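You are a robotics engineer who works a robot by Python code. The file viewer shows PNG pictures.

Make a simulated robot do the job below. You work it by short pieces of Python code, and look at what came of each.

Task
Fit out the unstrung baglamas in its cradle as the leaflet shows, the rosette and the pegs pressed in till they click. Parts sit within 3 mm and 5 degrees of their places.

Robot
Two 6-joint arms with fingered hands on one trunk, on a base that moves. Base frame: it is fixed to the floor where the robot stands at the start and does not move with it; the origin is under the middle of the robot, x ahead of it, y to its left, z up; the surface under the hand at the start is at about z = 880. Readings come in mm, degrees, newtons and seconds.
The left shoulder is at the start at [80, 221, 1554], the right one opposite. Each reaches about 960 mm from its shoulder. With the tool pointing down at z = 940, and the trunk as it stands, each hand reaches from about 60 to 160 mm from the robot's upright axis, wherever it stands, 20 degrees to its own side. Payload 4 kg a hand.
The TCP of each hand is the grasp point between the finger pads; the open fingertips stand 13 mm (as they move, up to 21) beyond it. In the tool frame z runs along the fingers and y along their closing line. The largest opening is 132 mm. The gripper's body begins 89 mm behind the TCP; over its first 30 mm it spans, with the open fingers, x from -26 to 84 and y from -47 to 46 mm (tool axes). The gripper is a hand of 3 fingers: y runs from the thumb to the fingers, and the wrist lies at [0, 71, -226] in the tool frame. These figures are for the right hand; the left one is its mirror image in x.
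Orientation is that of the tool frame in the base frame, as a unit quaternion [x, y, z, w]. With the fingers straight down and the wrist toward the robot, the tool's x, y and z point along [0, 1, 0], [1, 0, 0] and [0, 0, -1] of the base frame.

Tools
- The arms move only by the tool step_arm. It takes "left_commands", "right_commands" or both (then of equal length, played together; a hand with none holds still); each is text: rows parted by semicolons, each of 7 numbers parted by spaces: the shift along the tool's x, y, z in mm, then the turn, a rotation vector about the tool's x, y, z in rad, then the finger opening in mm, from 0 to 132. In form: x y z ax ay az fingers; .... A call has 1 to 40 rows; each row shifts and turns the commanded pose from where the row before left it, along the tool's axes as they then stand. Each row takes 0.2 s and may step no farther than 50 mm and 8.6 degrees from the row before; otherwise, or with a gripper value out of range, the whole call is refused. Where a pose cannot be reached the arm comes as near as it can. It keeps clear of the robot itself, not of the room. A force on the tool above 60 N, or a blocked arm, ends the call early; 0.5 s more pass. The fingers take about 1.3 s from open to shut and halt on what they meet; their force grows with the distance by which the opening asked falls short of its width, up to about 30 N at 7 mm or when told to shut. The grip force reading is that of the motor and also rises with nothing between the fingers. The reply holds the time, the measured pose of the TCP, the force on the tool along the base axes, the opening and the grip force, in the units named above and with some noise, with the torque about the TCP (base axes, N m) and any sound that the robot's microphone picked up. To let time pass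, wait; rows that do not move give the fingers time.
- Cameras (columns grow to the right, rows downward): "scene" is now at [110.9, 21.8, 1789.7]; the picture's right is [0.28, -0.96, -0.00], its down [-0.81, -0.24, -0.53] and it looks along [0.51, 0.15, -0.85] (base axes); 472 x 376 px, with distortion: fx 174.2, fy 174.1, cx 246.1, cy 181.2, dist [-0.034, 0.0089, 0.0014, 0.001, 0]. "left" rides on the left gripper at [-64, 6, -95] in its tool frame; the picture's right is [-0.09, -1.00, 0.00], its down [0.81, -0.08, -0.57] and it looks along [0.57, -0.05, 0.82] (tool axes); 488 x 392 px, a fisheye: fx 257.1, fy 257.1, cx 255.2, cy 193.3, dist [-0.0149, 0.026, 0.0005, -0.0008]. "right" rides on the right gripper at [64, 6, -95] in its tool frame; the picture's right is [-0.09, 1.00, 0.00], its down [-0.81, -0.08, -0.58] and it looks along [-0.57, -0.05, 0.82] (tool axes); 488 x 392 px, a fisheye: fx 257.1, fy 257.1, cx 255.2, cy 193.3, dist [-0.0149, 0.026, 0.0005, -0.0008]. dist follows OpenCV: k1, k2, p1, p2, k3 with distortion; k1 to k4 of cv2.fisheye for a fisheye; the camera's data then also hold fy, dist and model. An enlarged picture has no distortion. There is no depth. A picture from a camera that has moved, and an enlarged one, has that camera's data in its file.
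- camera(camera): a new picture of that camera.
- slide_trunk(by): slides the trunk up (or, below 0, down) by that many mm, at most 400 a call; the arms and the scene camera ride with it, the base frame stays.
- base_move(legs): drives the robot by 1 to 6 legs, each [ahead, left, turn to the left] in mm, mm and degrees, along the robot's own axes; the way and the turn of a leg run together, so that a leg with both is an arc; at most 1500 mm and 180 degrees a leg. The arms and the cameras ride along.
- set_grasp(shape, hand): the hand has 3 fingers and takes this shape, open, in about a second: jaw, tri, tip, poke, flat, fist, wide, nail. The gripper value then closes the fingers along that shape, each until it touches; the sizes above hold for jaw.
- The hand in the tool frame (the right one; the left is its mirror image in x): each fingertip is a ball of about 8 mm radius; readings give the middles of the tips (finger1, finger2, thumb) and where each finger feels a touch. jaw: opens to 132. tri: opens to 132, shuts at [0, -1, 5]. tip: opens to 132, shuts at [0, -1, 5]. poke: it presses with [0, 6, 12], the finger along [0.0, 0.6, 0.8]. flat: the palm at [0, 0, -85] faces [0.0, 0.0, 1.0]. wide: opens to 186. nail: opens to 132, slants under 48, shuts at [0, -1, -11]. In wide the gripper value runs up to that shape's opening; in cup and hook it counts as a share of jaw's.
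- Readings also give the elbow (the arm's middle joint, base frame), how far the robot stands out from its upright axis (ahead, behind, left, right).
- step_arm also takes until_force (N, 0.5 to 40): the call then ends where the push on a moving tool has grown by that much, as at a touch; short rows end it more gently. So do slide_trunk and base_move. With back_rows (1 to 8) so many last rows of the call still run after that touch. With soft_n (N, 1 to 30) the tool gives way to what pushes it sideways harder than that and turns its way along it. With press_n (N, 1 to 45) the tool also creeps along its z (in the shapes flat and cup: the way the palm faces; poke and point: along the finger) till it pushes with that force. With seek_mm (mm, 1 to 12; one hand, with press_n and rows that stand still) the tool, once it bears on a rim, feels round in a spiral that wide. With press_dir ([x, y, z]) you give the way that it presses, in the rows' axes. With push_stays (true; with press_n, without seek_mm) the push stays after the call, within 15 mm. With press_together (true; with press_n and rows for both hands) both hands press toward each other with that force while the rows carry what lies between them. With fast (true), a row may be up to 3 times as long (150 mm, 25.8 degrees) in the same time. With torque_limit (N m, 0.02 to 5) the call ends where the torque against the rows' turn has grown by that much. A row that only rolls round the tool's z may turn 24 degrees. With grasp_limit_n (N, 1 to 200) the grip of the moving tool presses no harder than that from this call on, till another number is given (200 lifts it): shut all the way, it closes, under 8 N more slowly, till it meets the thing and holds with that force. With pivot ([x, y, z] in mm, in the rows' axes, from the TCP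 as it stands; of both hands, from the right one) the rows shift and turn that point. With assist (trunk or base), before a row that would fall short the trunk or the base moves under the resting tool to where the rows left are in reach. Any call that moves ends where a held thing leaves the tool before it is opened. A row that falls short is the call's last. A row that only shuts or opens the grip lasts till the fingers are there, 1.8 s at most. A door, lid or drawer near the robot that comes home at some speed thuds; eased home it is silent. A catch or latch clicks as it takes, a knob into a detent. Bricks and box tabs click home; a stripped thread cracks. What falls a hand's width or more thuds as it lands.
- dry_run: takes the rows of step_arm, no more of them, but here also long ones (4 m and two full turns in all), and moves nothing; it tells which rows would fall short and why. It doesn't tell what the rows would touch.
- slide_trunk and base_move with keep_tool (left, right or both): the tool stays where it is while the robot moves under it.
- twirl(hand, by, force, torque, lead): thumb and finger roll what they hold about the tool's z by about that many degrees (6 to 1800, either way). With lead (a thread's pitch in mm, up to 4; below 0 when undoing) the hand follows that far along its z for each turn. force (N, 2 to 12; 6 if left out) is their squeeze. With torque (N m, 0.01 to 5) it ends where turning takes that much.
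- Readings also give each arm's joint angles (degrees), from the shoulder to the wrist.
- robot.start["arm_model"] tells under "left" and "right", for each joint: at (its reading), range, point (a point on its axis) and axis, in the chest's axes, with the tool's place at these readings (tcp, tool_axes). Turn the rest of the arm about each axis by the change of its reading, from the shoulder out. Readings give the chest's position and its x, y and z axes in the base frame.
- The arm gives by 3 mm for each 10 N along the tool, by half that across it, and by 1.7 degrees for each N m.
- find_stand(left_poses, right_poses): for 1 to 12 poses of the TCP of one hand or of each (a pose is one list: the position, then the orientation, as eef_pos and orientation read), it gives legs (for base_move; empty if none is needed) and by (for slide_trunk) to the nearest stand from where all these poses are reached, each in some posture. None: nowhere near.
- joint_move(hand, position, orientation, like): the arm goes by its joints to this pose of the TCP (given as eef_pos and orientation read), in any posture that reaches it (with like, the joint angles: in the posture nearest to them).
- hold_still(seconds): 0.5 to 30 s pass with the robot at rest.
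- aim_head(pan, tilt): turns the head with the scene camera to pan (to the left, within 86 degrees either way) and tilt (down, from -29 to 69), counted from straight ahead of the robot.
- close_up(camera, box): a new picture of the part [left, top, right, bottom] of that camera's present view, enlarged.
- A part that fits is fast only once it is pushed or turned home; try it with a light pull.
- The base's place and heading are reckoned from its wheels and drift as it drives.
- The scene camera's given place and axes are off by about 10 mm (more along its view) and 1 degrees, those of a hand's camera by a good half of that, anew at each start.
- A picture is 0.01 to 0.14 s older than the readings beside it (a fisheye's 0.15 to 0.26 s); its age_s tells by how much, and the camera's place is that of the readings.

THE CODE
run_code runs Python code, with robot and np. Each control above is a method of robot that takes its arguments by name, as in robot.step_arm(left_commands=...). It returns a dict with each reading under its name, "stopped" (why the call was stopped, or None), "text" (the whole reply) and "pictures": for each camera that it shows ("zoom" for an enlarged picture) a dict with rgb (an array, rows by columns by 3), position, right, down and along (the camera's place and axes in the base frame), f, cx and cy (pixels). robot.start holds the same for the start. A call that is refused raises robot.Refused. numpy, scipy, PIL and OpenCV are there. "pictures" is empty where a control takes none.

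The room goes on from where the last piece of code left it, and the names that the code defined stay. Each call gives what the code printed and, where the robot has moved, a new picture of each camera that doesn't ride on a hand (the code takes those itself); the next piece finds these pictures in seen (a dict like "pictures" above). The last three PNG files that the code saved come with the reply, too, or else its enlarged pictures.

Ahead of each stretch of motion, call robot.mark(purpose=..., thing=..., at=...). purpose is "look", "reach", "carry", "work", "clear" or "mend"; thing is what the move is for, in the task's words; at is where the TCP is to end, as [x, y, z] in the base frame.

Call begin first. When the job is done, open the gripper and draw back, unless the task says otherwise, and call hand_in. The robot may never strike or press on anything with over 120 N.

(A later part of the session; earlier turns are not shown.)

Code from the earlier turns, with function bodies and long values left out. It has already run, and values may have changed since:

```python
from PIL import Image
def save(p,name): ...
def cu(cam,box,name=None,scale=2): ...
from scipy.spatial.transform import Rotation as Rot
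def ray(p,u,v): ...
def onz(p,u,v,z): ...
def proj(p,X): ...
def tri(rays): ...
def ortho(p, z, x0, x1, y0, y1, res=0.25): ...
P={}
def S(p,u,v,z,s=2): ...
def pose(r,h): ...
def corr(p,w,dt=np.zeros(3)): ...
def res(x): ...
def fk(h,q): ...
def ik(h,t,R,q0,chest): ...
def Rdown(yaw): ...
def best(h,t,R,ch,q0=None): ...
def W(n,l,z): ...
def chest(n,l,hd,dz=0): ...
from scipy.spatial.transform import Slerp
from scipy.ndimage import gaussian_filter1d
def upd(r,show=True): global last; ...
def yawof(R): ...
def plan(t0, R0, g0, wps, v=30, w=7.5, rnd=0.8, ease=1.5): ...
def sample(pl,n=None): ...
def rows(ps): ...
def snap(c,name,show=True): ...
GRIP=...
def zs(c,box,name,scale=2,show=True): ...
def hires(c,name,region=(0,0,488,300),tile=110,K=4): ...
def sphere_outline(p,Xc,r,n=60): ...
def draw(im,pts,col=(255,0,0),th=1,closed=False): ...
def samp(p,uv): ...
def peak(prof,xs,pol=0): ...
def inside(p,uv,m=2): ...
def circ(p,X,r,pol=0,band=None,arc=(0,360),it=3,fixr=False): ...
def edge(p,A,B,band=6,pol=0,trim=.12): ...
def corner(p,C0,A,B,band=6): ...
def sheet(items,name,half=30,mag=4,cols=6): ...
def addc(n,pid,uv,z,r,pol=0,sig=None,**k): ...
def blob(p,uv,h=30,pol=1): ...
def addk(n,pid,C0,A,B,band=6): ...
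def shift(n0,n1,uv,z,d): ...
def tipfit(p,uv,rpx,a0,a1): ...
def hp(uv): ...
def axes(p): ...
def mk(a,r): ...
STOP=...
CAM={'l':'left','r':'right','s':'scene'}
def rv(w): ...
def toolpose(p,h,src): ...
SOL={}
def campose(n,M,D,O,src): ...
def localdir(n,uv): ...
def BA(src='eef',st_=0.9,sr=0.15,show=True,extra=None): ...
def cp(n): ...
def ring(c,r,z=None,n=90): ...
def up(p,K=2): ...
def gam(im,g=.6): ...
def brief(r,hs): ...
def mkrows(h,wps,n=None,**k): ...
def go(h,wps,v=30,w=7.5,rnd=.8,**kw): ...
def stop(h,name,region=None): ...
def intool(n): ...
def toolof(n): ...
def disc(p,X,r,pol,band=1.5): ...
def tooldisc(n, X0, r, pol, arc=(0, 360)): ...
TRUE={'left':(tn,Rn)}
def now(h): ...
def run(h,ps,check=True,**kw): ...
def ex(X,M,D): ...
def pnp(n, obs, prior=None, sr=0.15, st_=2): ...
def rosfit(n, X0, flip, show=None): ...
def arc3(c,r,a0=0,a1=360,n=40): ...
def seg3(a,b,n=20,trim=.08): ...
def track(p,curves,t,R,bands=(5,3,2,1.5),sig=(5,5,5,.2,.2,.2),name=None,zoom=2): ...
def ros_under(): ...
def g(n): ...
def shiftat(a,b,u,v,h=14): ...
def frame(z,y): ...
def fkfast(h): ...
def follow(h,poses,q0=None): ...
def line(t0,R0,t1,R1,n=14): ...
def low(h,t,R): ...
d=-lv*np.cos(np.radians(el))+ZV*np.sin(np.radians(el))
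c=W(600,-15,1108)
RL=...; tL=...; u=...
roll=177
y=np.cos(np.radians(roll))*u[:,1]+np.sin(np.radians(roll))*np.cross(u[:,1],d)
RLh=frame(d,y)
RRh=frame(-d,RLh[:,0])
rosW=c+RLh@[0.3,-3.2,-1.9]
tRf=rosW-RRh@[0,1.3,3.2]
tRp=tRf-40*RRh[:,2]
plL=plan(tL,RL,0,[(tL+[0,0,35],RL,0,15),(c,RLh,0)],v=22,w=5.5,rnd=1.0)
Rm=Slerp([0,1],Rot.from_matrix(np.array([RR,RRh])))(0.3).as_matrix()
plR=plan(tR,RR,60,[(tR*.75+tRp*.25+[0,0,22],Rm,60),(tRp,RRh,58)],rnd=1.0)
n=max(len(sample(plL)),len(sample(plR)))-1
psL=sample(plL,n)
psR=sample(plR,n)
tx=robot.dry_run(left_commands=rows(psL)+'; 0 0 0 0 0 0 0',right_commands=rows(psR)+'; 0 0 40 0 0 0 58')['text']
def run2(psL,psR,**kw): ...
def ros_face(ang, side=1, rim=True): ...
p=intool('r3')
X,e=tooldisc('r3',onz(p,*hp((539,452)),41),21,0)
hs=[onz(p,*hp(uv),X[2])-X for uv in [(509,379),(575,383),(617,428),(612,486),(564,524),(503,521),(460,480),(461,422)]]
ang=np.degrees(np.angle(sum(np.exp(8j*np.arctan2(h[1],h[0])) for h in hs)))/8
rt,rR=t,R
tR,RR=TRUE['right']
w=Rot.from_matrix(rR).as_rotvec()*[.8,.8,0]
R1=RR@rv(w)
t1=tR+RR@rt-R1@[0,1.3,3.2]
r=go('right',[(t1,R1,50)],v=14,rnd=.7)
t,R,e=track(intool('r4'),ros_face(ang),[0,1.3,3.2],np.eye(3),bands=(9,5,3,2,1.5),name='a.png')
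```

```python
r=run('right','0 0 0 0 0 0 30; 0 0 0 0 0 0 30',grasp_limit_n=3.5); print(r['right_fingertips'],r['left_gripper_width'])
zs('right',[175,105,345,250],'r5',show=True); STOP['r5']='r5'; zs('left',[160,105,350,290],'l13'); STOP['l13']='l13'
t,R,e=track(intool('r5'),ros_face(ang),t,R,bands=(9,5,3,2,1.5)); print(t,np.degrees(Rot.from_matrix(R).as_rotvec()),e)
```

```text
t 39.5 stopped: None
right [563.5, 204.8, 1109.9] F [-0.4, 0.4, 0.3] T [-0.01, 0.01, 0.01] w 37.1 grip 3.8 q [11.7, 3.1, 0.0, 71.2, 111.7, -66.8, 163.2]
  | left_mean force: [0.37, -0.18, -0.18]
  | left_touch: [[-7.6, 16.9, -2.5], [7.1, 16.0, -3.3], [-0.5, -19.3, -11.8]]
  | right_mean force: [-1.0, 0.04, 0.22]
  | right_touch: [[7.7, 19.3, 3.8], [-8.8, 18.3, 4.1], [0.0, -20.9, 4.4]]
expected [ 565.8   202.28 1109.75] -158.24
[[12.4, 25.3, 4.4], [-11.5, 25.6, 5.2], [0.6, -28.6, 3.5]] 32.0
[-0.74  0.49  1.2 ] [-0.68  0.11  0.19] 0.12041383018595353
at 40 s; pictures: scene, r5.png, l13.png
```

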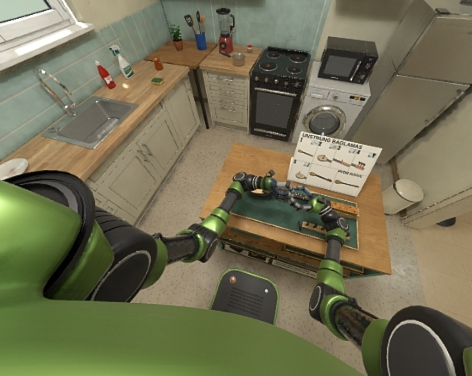

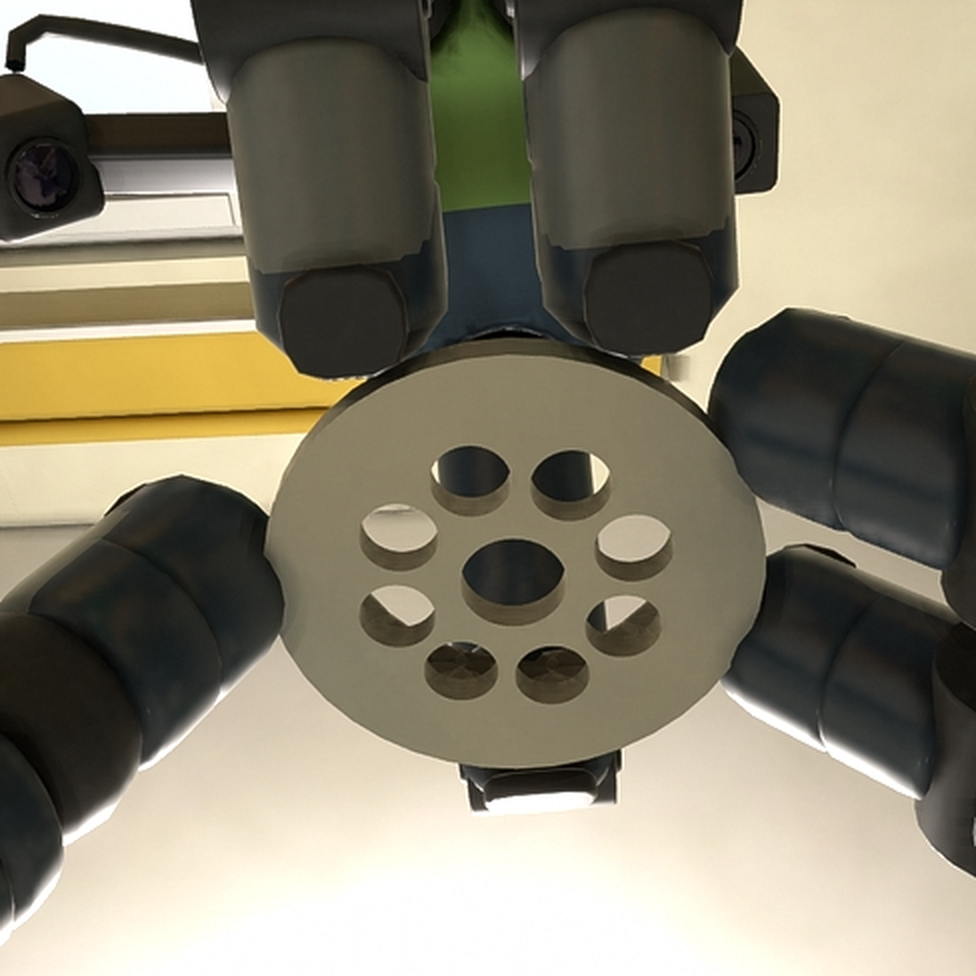

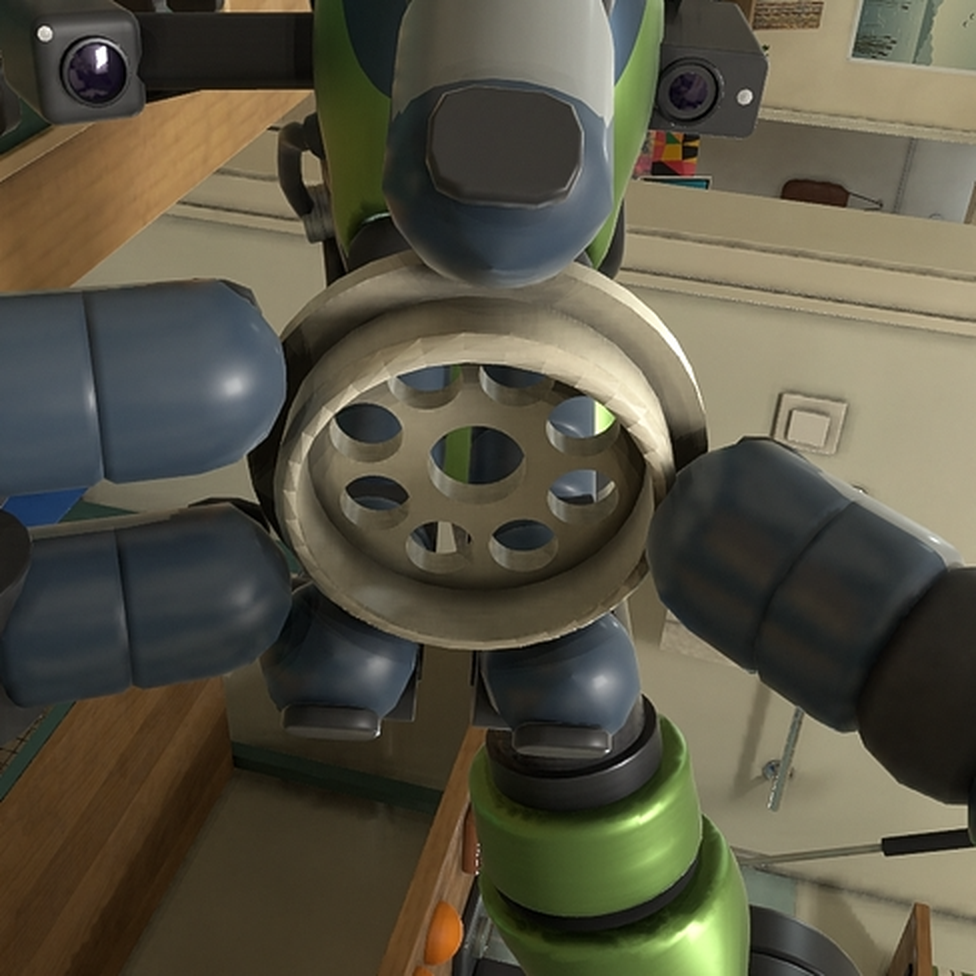

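```python
r=run('left','0 0 0 0 0 0 48; 0 0 -4 0 0 0 48; 0 0 -10 0 0 0 48; 0 0 -10 0 0 0 48; 0 0 -4 0 0 0 48'); print(r['right_fingertips'],r['right_gripper_width'])
zs('right',[175,105,345,250],'r6',show=True); STOP['r6']='r6'
t,R,e=track(intool('r6'),ros_face(ang),t,R,bands=(9,5,3,2,1.5)); print(t,np.degrees(Rot.from_matrix(R).as_rotvec()),e); rt,rR=t,R
```

```text
t 42.3 stopped: None
left [552.6, 230.7, 1113.6] F [0.9, 0.2, -0.9] T [0.0, -0.01, 0.0] w 48.5 grip 0.0 q [-4.6, 11.5, 0.0, 69.8, 115.0, -92.1, 77.9]
  | right_touch: [[7.8, 19.2, 2.6], [-9.7, 19.1, 4.7], [0.0, -20.3, 3.9]]
expected [ 553.84  231.11 1115.25] 100.05
[[12.4, 25.3, 4.4], [-11.5, 25.6, 5.2], [0.6, -28.6, 3.5]] 37.3
[-0.77  0.06  0.71] [-1.15  1.34  0.18] 0.10541002433599114
at 42 s; pictures: scene, r6.png
```

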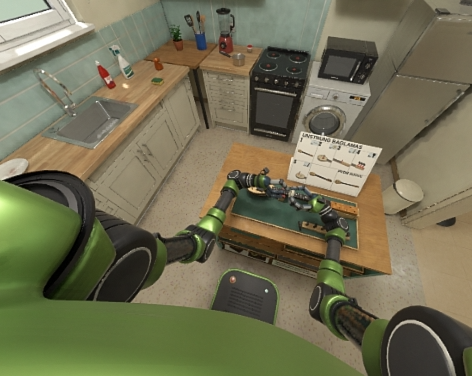

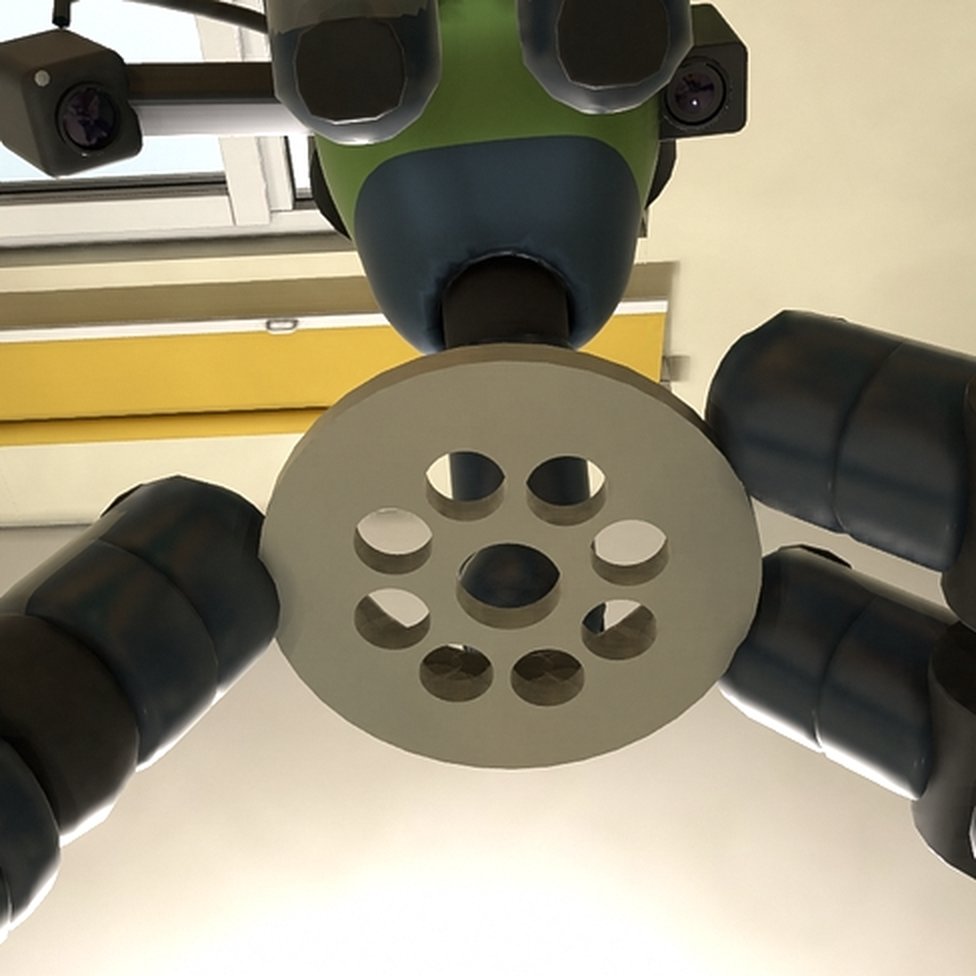

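```python
def hold(ps,k=1): return ps+[ps[-1]]*k
tL,RL=TRUE['left']; tR,RR=TRUE['right']; HOLE=SOL['X']['hole'].copy()
w=Rot.from_matrix(rR).as_rotvec()*[1,1,0]; Rp=Rdown(-83.65)@rv(w).T; tgt=HOLE+[0,0,38]-Rp@rt
plL=plan(tL,RL,48,[(tL-50*RL[:,2],RL,48),(W(680,330,1070),Rdown(111.5),48)],v=30,w=7,rnd=.9)
Rm=Slerp([0,1],Rot.from_matrix(np.array([RR,Rp])))(0.7).as_matrix()
plR=plan(tR,RR,30,[(tR*.35+tgt*.65+[0,0,22],Rm,30),(tgt,Rp,30)],v=25,w=6.5,rnd=1.0)
n=max(len(sample(plL)),len(sample(plR)))-1; psL=hold(sample(plL,n)); psR=hold(sample(plR,n))
ql,ml=follow('left',psL); qr,mr=follow('right',psR); print(n,ml,mr,np.round(ql[-1]),np.round(qr[-1]),[round(low('right',t,R)) for t,R,_ in psR],[round(np.linalg.norm(a[0]-b[0])) for a,b in zip(psL,psR)])
tx=robot.dry_run(left_commands=rows(psL),right_commands=rows(psR))['text']; print(tx)
if 'fall short' not in tx and min(low('right',t,R) for t,R,_ in psR)>970:
    robot.mark(purpose='carry',thing='rosette',at=(tgt-[0,0,26]).tolist())
    r=run2(psL,psR); print(r['right_fingertips'])
    snap('right','tmp',False); zs('right',[160,80,360,250],'r7'); STOP['r7']='r7'
```

```text
22 4.050711637204927 9.253296785092061 [  13.   26.   80.   42. -111.   91.] [-23.  30.  62.  34. -69. 123.] [991, 991, 995, 998, 1001, 1007, 1012, 1019, 1026, 1034, 1042, 1050, 1056, 1056, 1056, 1053, 1048, 1042, 1036, 1030, 1025, 1023, 1022, 1022] [32, 32, 35, 41, 53, 65, 76, 86, 96, 106, 115, 125, 135, 145, 155, 165, 175, 185, 194, 201, 205, 207, 207, 207]
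every row is in reach
left fingertips at the last pose, as now bent (base frame): [[511.0, 589.0, 1080.0], [488.0, 580.0, 1079.0], [523.0, 524.0, 1082.0]]
right fingertips at the last pose, as now bent (base frame): [[607.0, 359.0, 994.0], [583.0, 356.0, 994.0], [589.0, 410.0, 996.0]]
t 48.1 stopped: None
left [510.7, 554.3, 1069.4] F [-0.5, -1.1, 0.5] T [0.0, -0.02, 0.01] w 48.5 grip 0.2 q [12.5, 25.0, 0.0, 82.5, 42.6, -111.5, 91.3]
right [592.3, 382.9, 999.5] F [-0.4, -0.1, 0.2] T [0.0, 0.0, 0.01] w 37.2 grip 3.7 q [-23.2, 29.1, 0.0, 64.1, 34.0, -69.0, 124.0]
  | right_touch: [[7.1, 19.6, 3.1], [-9.2, 19.0, 4.4], [0.0, -20.3, 4.0]]
[[12.4, 25.3, 4.4], [-11.5, 25.6, 5.2], [0.6, -28.6, 3.5]]
at 48 s; pictures: scene, r7.png
```

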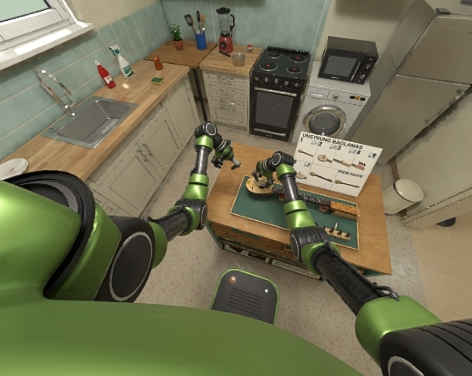

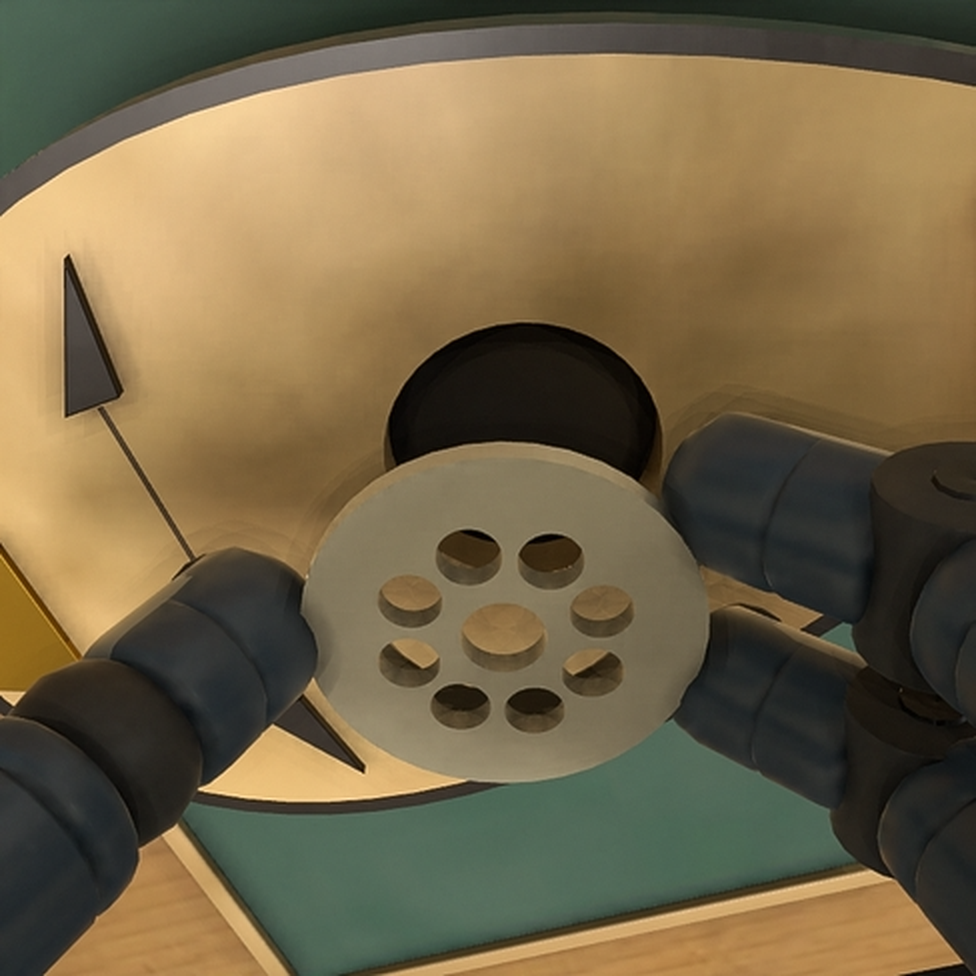

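```python
rt,rR,e=track(intool('r7'),ros_face(ang),rt,rR,bands=(5,3,2,1.5),name='a.png'); print('rosette',rt,np.degrees(Rot.from_matrix(rR).as_rotvec()),e)
X=SOL['X']
def bodymodel(a0,a1):
    return [arc3(X['hole'],18.0,a0,a1,70),seg3(X['tFa'],X['tFtip'],14),seg3(X['tFb'],X['tFtip'],14),seg3(X['tFa'],X['tFb'],8)]
def locate(n,curves,bands=(10,6,3,2,1.5),sig=(3,3,3,.003,.003,.004),name=None,prior=None):
    h=CAM[STOP[n][0]]; t0,R0=prior or toolpose(P[n],h,'eef'); cs=[((c[0]-t0)@R0,c[1]@R0) for c in curves]
    t,R,e=track(intool(n),cs,np.zeros(3),np.eye(3),bands=bands,sig=sig,name=name)
    Rt=R0@R.T; tt=t0-Rt@t; te,Re=toolpose(P[n],h,'eef'); SOL['D'][STOP[n]]=np.r_[tt-te,Rot.from_matrix(Rt@Re.T).as_rotvec()]
    print('locate',n,tt,'yaw',round(yawof(Rt),2),'d',tt-te,np.degrees(SOL['D'][STOP[n]][3:]),'res',round(e,2)); return tt,Rt
tt,Rt=locate('r7',bodymodel(-90,100),name='b.png'); print('expected',TRUE['right'][0])
print('rosette world',tt+Rt@rt,'plug',tt+Rt@(rt+10*rR[:,2]),'hole',HOLE,(Rt@rR)[:,2])
p=cp('r7'); print(circ(p,HOLE,18,1,band=1,arc=(-90,100)))
p=snap('left','l14',False); uv=proj(p,HOLE+[0,0,18]); print(uv); zs('left',[uv[0]-45,uv[1]-45,uv[0]+45,uv[1]+45],'l14z'); STOP['l14z']='l14'
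```

```text
rosette [-0.94  0.12  0.85] [-1.36  2.63  0.51] 0.08884476077227396
locate r7 [592.53 382.28 999.62] yaw -83.83 d [ 0.23 -0.62  0.12] [-0.07  0.    0.02] res 0.08
expected [ 594.12  379.61 1000.65]
rosette world [591.59 382.07 998.79] plug [591.8  382.01 988.79] hole [593.35 379.47 961.95] [ 0.02 -0.01 -1.  ]
(array([593.43, 379.48, 961.95]), np.float64(17.93770794254427), 0.024574028944721604)
[456.22 141.17]
Traceback (most recent call last):
  File "code51", line 14, in <module>
    p=snap('left','l14',False); uv=proj(p,HOLE+[0,0,18]); print(uv); zs('left',[uv[0]-45,uv[1]-45,uv[0]+45,uv[1]+45],'l14z'); STOP['l14z']='l14'
                                                                     ~~^^^^^^^^^^^^^^^^^^^^^^^^^^^^^^^^^^^^^^^^^^^^^^^^^^^^^
  File "code17", line 3, in zs
    p=cu(c,box,name+'.png' if show else None,scale); P[name]=p
  File "code3", line 2, in cu
    r=robot.close_up(camera=cam,box=list(map(float,box))); p=r['pictures']['zoom']
Refused: 501.22148678107374 is not a number from 0 to 488
at 48 s; pictures: a.png, b.png
```

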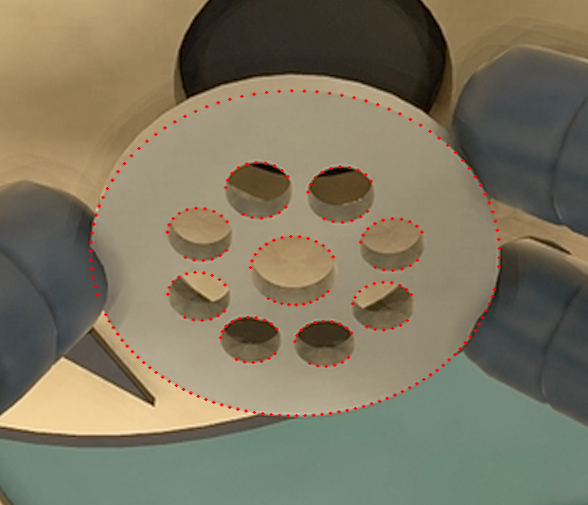

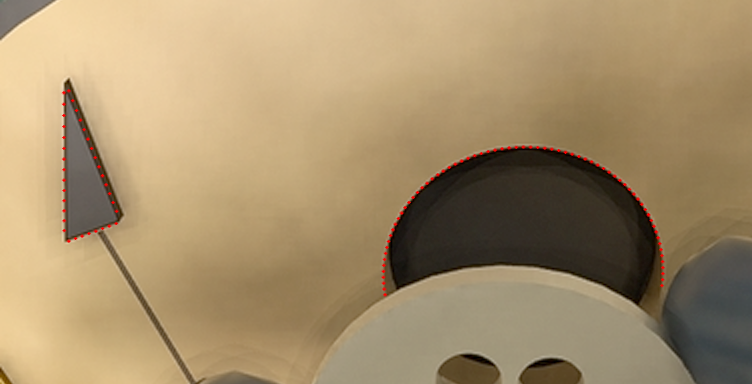

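```python
def zat(c,Xw,half,name,show=True,stopname=None):
    p=snap(c,'tmp',False); uv=proj(p,np.array(Xw,float)); H,Wd=p['rgb'].shape[:2]; x0=np.clip(uv[0]-half,0,Wd-2*half); y0=np.clip(uv[1]-half,0,H-2*half)
    STOP[name]=stopname or name; return zs(c,[x0,y0,x0+2*half,y0+2*half],name,show=show)
def goh(h,wps,k=1,v=30,w=7.5,rnd=.8,**kw): return run(h,hold(mkrows(h,wps,v=v,w=w,rnd=rnd),k),**kw)
TRUE['right']=(tt,Rt); plug=rt+10*rR[:,2]
tgt=HOLE-Rt@plug; tgt[2]=976.8
r=goh('right',[(tgt+[0,0,8],Rt,30),(tgt,Rt,30,6)],v=12,rnd=.6)
snap('right','tmp',False); zs('right',[150,90,350,260],'r8',show=False); STOP['r8']='r8'
rt,rR,e=track(intool('r8'),ros_face(ang),rt,rR,bands=(5,3,2,1.5)); print('rosette',rt,np.degrees(Rot.from_matrix(rR).as_rotvec()),e)
tt,Rt=locate('r8',bodymodel(-30,45)[1:],name='b.png',prior=TRUE['right'],sig=(1,1,.7,.001,.001,.002)); print('plug',tt+Rt@(rt+10*rR[:,2]),'hole',HOLE)
Image.fromarray(up(P['r8'])['rgb']).save('a.png')
zat('left',HOLE,36,'l15')
```

```text
t 49.4 stopped: None
right [594.2, 380.2, 977.4] F [0.6, -0.5, 0.7] T [-0.05, 0.02, 0.03] w 37.2 grip 3.3 q [-22.9, 29.5, 0.0, 59.8, 35.0, -65.9, 121.4]
  | right_touch: [[8.1, 19.1, 2.5], [-9.0, 18.4, 4.3], [0.0, -20.4, 4.0]]
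expected [594.08 379.74 976.8 ] -83.83
rosette [-0.85  0.13  0.74] [-1.39  2.89  0.5 ] 0.08579694273008993
locate r8 [588.45 384.47 968.25] yaw -83.87 d [-5.75  4.27 -9.15] [-0.15 -0.06  0.06] res 0.07
plug [587.87 384.2  957.53] hole [593.35 379.47 961.95]
at 49 s; pictures: scene, b.png, a.png, l15.png
```

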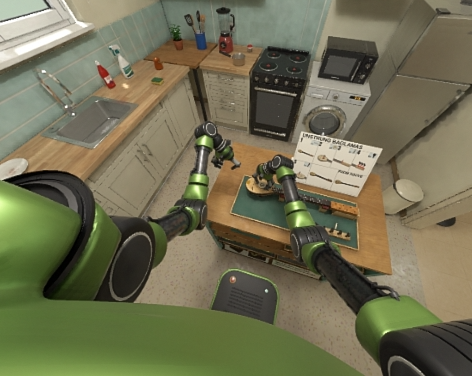

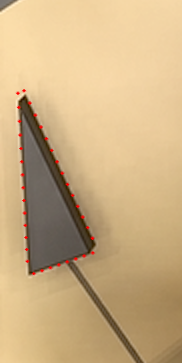

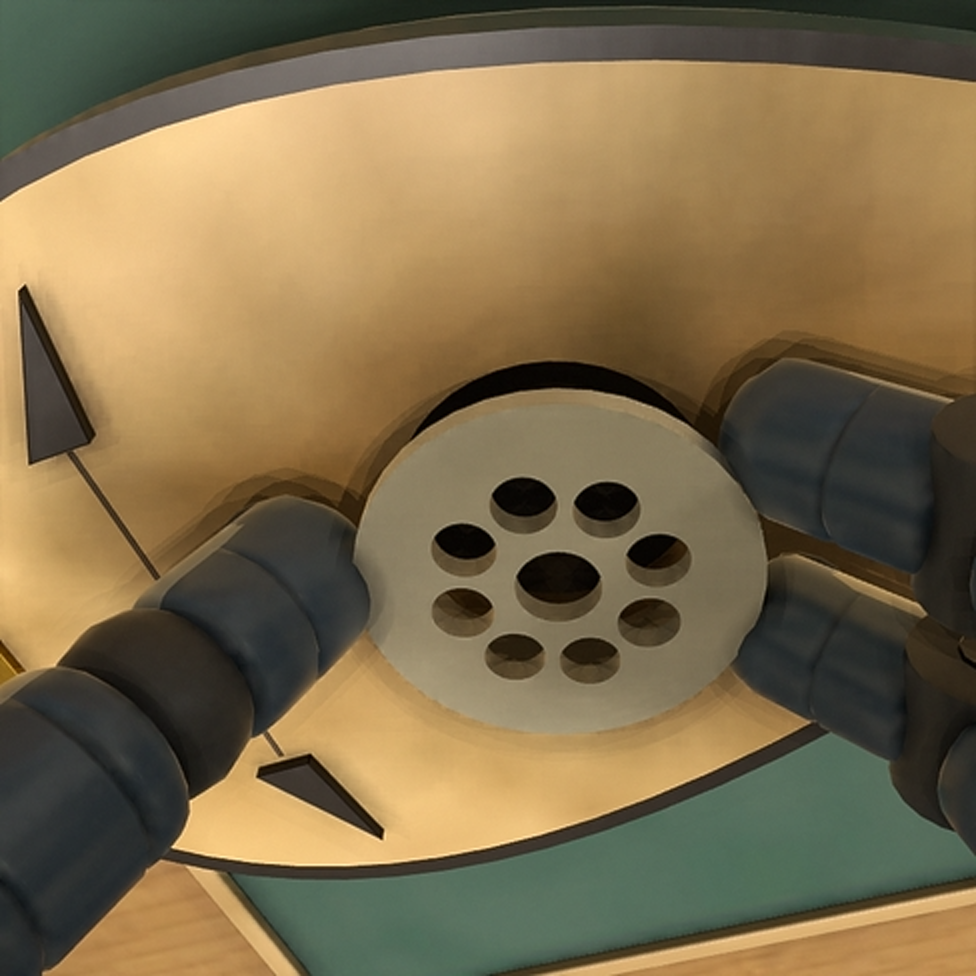

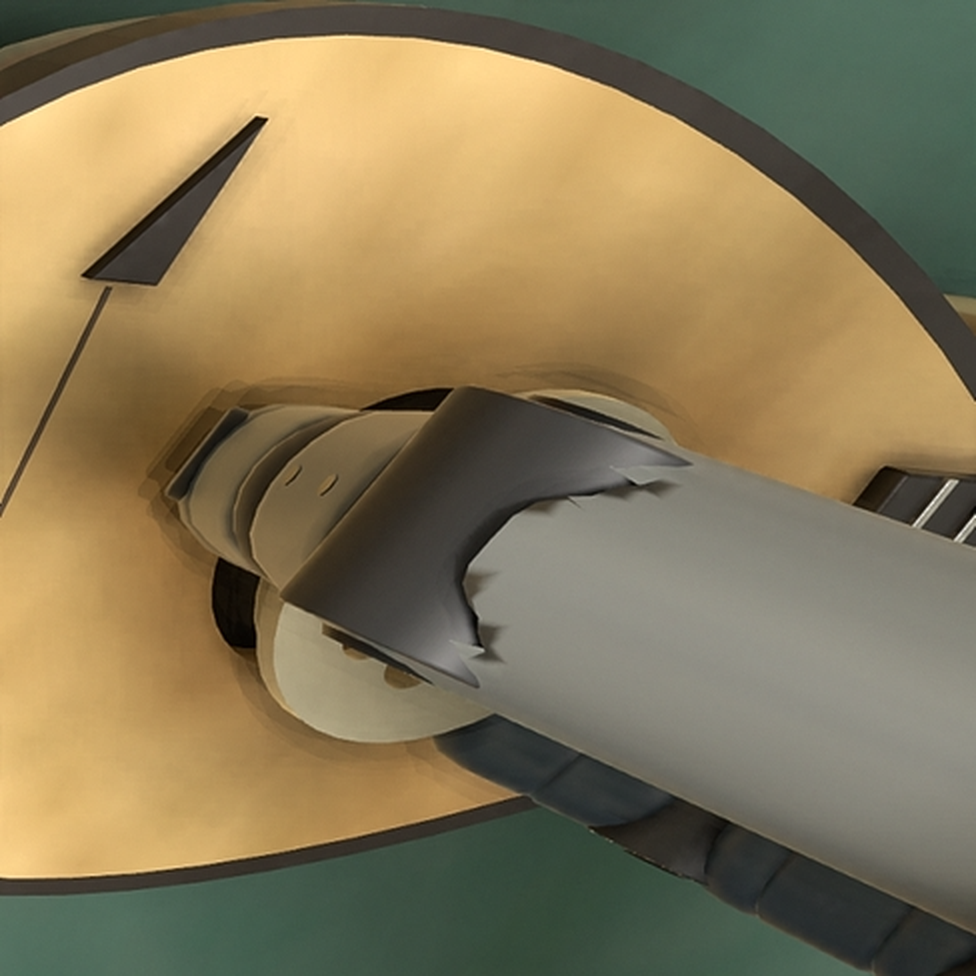

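```python
def trace(p,pts,z,n=60,band=4):
    # follow an edge given by rough picture points, and lay it on the plane z
    from scipy.interpolate import splprep,splev
    pts=np.array(pts,float); tck,_=splprep(pts.T,s=0,k=min(3,len(pts)-1)); u=np.linspace(0,1,n); uv=np.array(splev(u,tck)).T; tg=np.array(splev(u,tck,1)).T; tg/=np.linalg.norm(tg,axis=1)[:,None]; nn=np.stack([-tg[:,1],tg[:,0]],1)
    xs=np.linspace(-band,band,4*band+1); off,w=peak(samp(p,uv[:,None]+nn[:,None]*xs[None,:,None]),xs); q=uv+nn*off[:,None]
    Xs=np.array([onz(p,*a,z) for a in q]); T=np.gradient(gaussian_filter1d(Xs,1,axis=0,mode='nearest'),axis=0); return Xs,T/np.linalg.norm(T,axis=1)[:,None]
p=cp('r7'); zt=HOLE[2]
rimF=trace(p,hp([(10,208),(100,149),(250,96),(450,62),(650,53),(850,66),(965,86)]),zt); rimN=trace(p,hp([(215,793),(280,800),(350,799),(440,789)]),zt,20,3)
tt,Rt=locate('r8',[arc3(HOLE,17.95,-35,45,40),rimF,rimN],bands=(5,3,2,1.5),name='b.png',prior=TRUE['right'],sig=(1,1,1,.001,.001,.002)); print('plug',tt+Rt@(rt+10*rR[:,2]),'hole',HOLE)
print([round((tt+Rt@np.array(f))[2]-r_-zt,2) for f,r_ in [((12,25.5,5),8),((-12,25.5,5),8),((0,-28.6,4),9)]])
```

```text
locate r8 [594.42 379.28 978.19] yaw -83.82 d [ 0.22 -0.92  0.79] [-0.16 -0.1   0.11] res 0.07
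plug [593.84 379.   967.47] hole [593.35 379.47 961.95]
[np.float64(2.55), np.float64(3.13), np.float64(3.68)]
at 49 s; pictures: b.png
```

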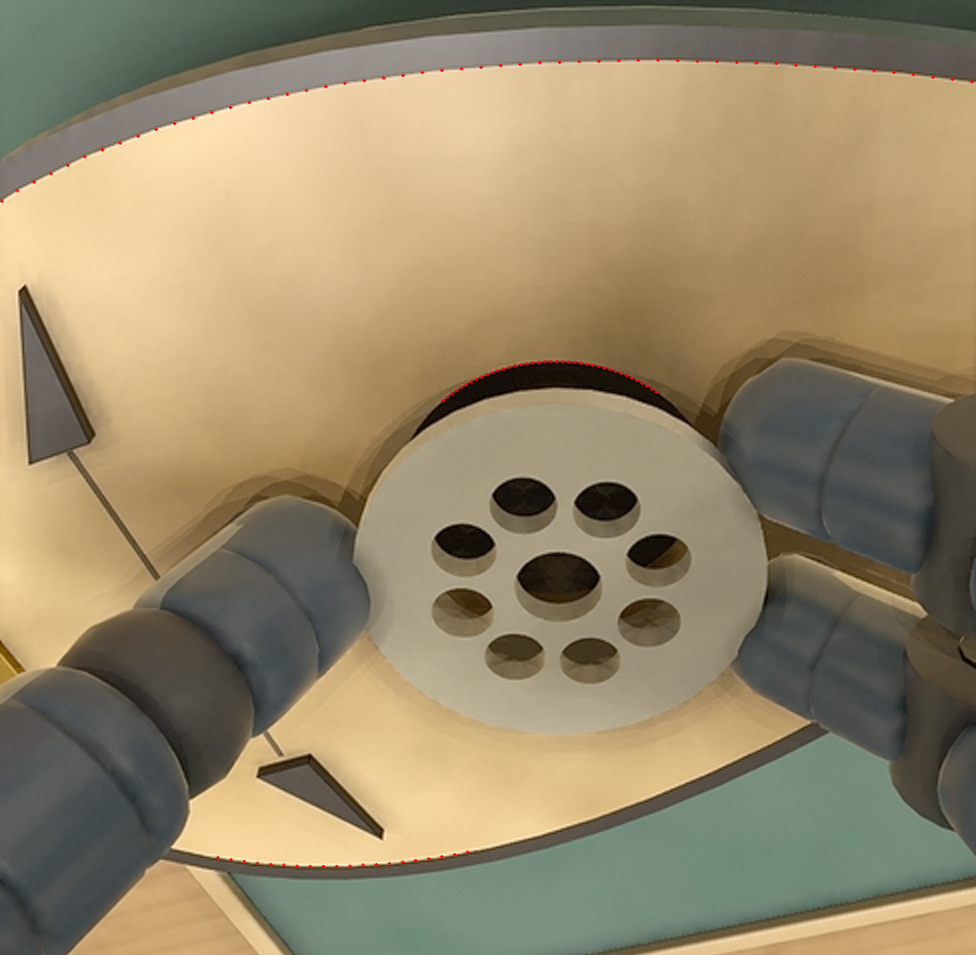

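```python
TRUE['right']=(tt,Rt)
r=run('right','-0.25 -0.6 1.2 0 0 0 30; -0.2 -0.5 1.1 0 0 0 30; 0 0 0 0 0 0 30; 0 0 0 0 0 0 30')
snap('right','tmp',False); zs('right',[150,90,350,260],'r9',show=False); STOP['r9']='r9'
rt,rR,e=track(intool('r9'),ros_face(ang),rt,rR,bands=(5,3,2,1.5)); print('rosette',rt,np.degrees(Rot.from_matrix(rR).as_rotvec()),e)
tt,Rt=locate('r9',[arc3(HOLE,17.95,-20,30,30),rimF,rimN],bands=(5,3,2,1.5),name='b.png',prior=TRUE['right'],sig=(1,1,1,.001,.001,.002)); pl=tt+Rt@(rt+10*rR[:,2]); print('plug-hole, tool axes',Rt.T@(pl-HOLE))
```

```text
t 50.3 stopped: None
right [593.6, 379.5, 976.8] F [0.4, -1.9, 4.3] T [-0.14, -0.1, -0.03] w 37.4 grip 3.3 q [-23.0, 29.7, 0.0, 59.3, 34.9, -65.6, 121.3]
  | left_mean force: [-0.22, 0.12, -0.36]
  | right_mean force: [-0.57, -1.18, 3.85]
  | right_touch: [[14.1, 23.1, 12.2], [-8.7, 20.7, 5.9], [-0.7, -19.8, 4.0]]
expected [593.8  380.35 975.92] -83.82
rosette [-0.86  0.16  0.68] [-1.54  3.45  0.55] 0.08552750469954662
locate r9 [594.48 379.25 976.76] yaw -83.84 d [ 0.88 -0.25 -0.04] [ 0.03 -0.26  0.13] res 0.07
plug-hole, tool axes [ 0.54  0.55 -4.17]
at 50 s; pictures: scene, b.png
```

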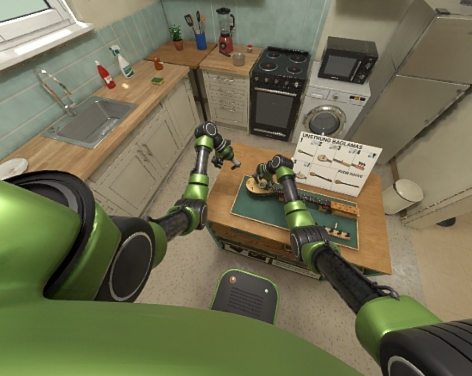

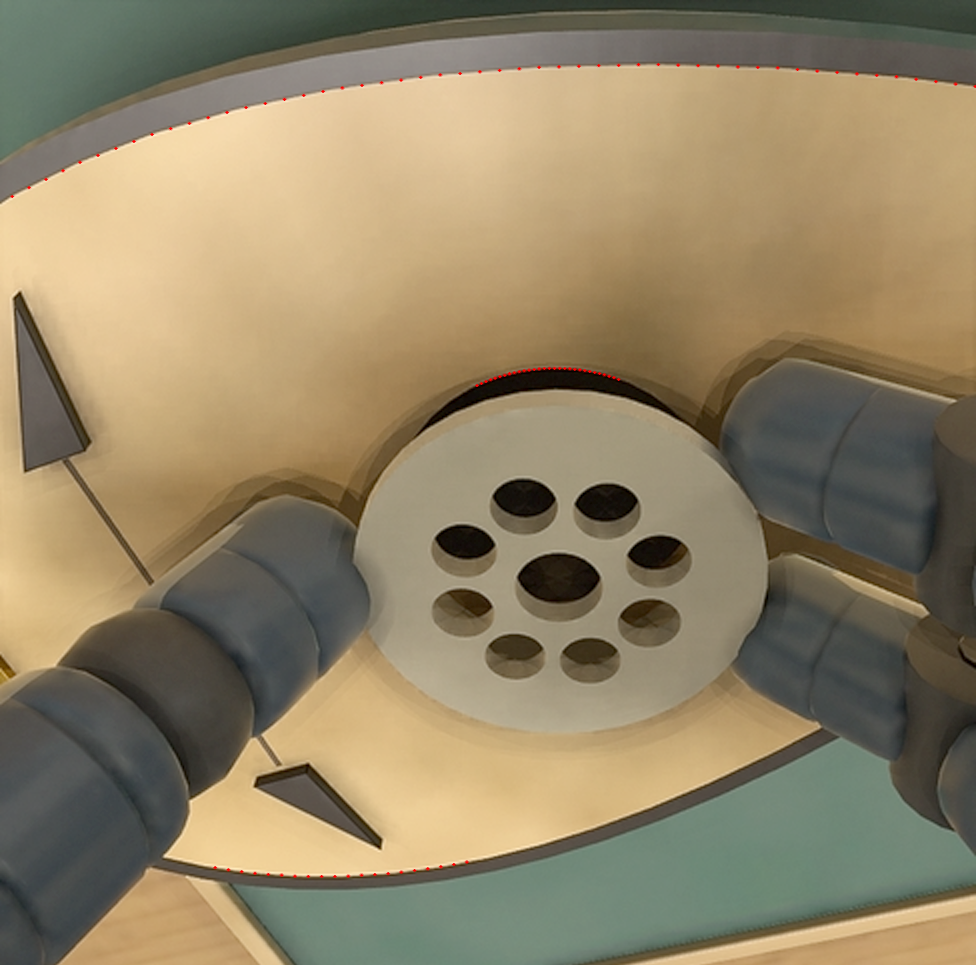

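```python
TRUE['right']=(tt,Rt)
r=run('right','-0.1 -0.2 -1.0 0 0 0 30; 0 0 0 0 0 0 30; 0 0 0 0 0 0 30; 0 0 0 0 0 0 47')
snap('right','tmp',False); zs('right',[150,90,350,260],'r10',show=True); STOP['r10']='r10'
```

```text
t 51.9 stopped: None
right [593.7, 382.0, 977.4] F [-0.1, 0.5, 2.3] T [-0.04, -0.08, 0.05] w 45.5 grip 0.1 q [-23.1, 29.8, 0.0, 59.2, 35.0, -65.6, 121.3]
  | left_mean force: [0.1, -0.14, -0.19]
  | right_mean force: [0.31, -0.08, 2.49]
  | right_touch: [[16.2, 28.3, 13.8], -, -]
expected [594.38 379.42 977.76] -83.84
at 52 s; pictures: scene, r10.png
```

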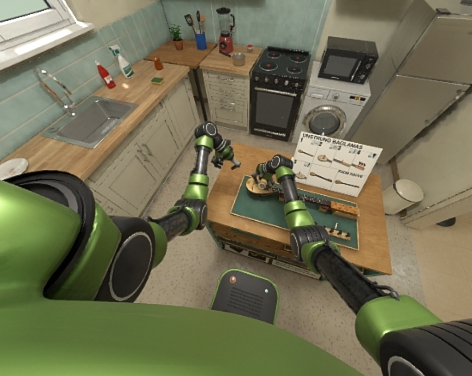

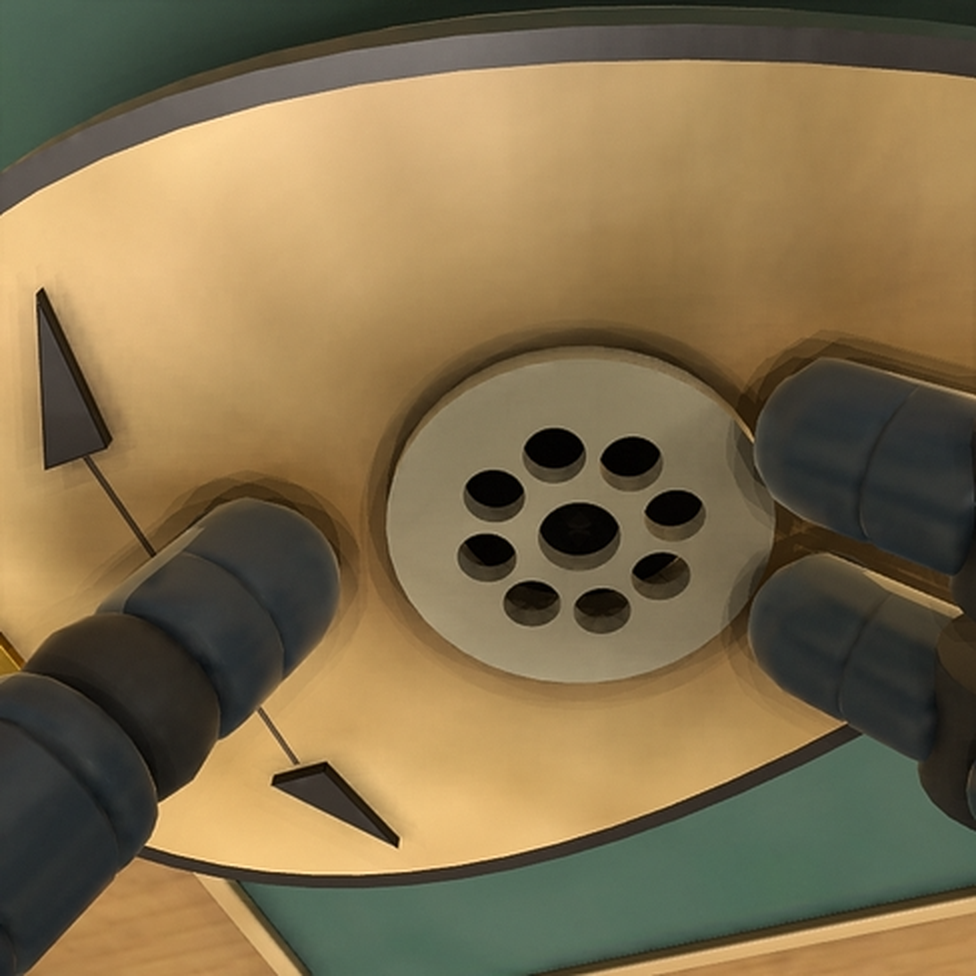

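```python
tt,Rt=locate('r10',[rimF,rimN,seg3(X['tFa'],X['tFtip'],14)],bands=(12,8,5,3,2,1.5),name='b.png',prior=(np.array([594.4,381.3,977.6]),Rt),sig=(2,2,1,.001,.001,.002))
p=cp('r10'); X0,e=disc(p,onz(p,*hp((579,535)),968),21,0,band=2); print(X0,e)
hs=[onz(p,*hp(uv),X0[2])-X0 for uv in [(554,455),(631,462),(675,514),(661,575),(602,611),(531,604),(487,557),(494,495)]]
a2=np.degrees(np.angle(sum(np.exp(8j*np.arctan2(h[1],h[0])) for h in hs)))/8; print('pattern',a2)
t,R,e=track(p,ros_face(-a2),X0,np.diag([1.,-1,-1]),bands=(4,3,2,1.5),name='a.png'); print(t,t-HOLE,R[:,2],np.degrees(np.arctan2(R[1,0],R[0,0]))+a2,e)
```

```text
locate r10 [594.05 381.56 976.74] yaw -83.87 d [ 0.35 -0.44 -0.66] [-0.11 -0.41  0.05] res 0.09
[595.2  379.   968.73] 0.14096338101249728
pattern 17.028997727004505
[593.13 379.03 966.59] [-0.22 -0.44  4.64] [ 0.01 -0.   -1.  ] 16.905884199211034 0.1006836980110243
at 52 s; pictures: b.png, a.png
```

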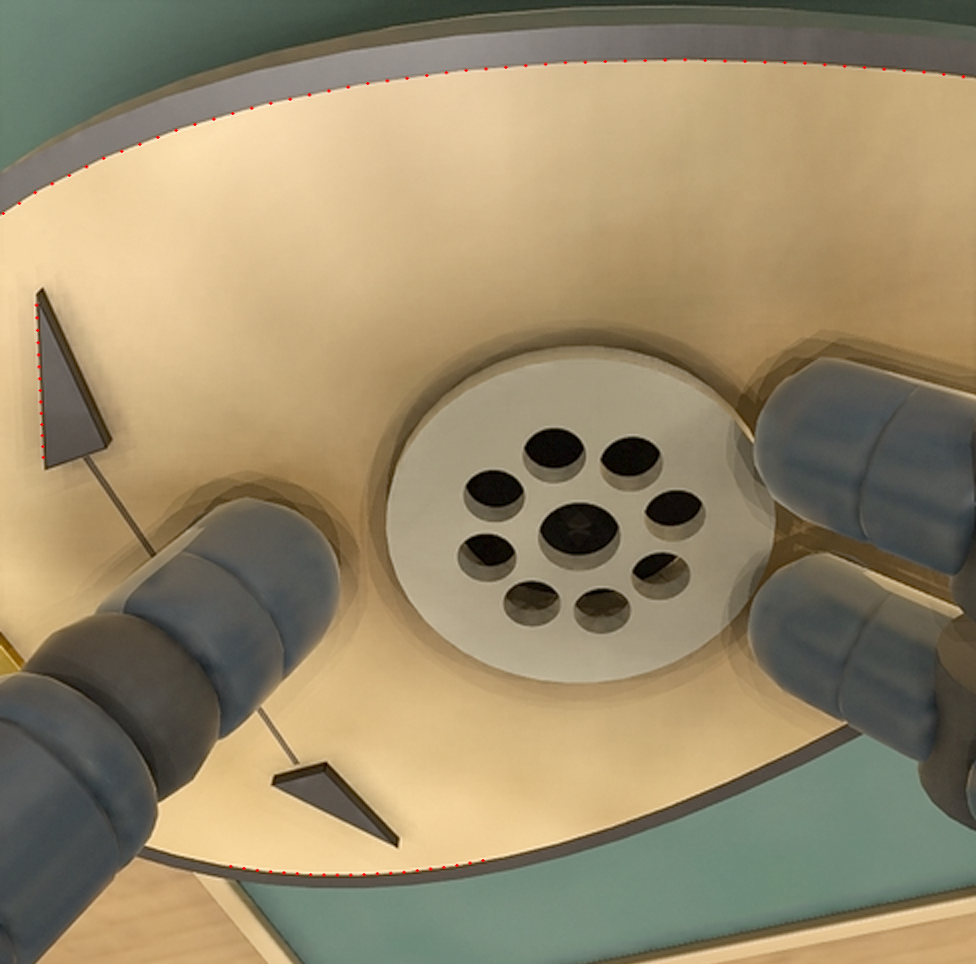

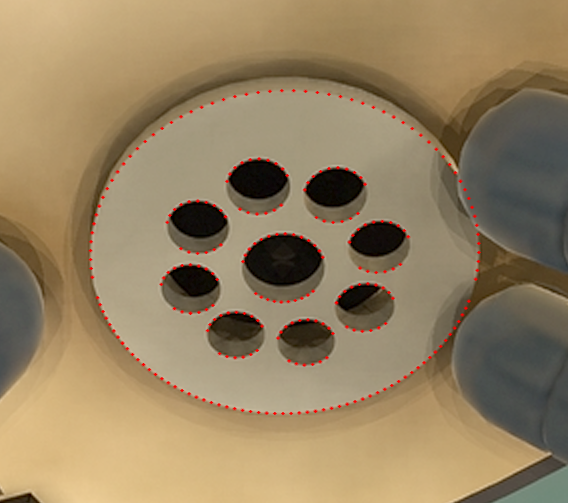

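```python
TRUE['right']=(tt,Rt); Rp=Rdown(-85.5); c0=np.array([593.2,379.2,0])
robot.mark(purpose='work',thing='rosette: press it in till it clicks',at=[593.2,379.2,979.5])
r=goh('right',[(tt+[0,0,11],Rt,45,12),(c0+[0,0,990],Rp,6),(c0+[0,0,983],Rp,6,8)],k=0,rnd=.6)
r=run('right','; '.join(['0 0 0 0 0 0 6']*5+['0 0 0 0 0 -0.0195 6']*4+['0 0 0 0 0 0 6']*2),press_n=2.5); print(r['right_fingertips'])
snap('right','tmp',False); zs('right',[150,90,350,260],'r11',show=True); STOP['r11']='r11'
```

```text
t 53.8 stopped: None
right [594.0, 378.2, 982.6] F [0.1, -0.1, 0.1] T [0.01, 0.01, -0.03] w 13.1 grip 0.8 q [-23.7, 28.6, 0.0, 62.4, 32.3, -65.9, 124.1]
expected [593.21 379.2  983.  ] -85.5
t 56.5 stopped: None
right [592.6, 379.8, 977.5] F [-0.1, -0.2, 1.2] T [0.03, -0.02, -0.05] w 6.4 grip 3.6 q [-23.4, 29.2, 0.0, 60.7, 34.1, -67.2, 119.1]
  | left_mean force: [-0.1, 0.24, 0.03]
  | right_mean force: [-0.49, -0.62, 2.62]
  | right_touch: [[10.2, 6.6, 13.0], -, -]
  | heard: snap
expected [591.81 380.8  977.9 ] -85.5
[[12.0, 7.6, 4.3], [-12.3, 9.9, 4.2], [0.4, -9.1, 3.0]]
at 57 s; pictures: scene, r11.png
```

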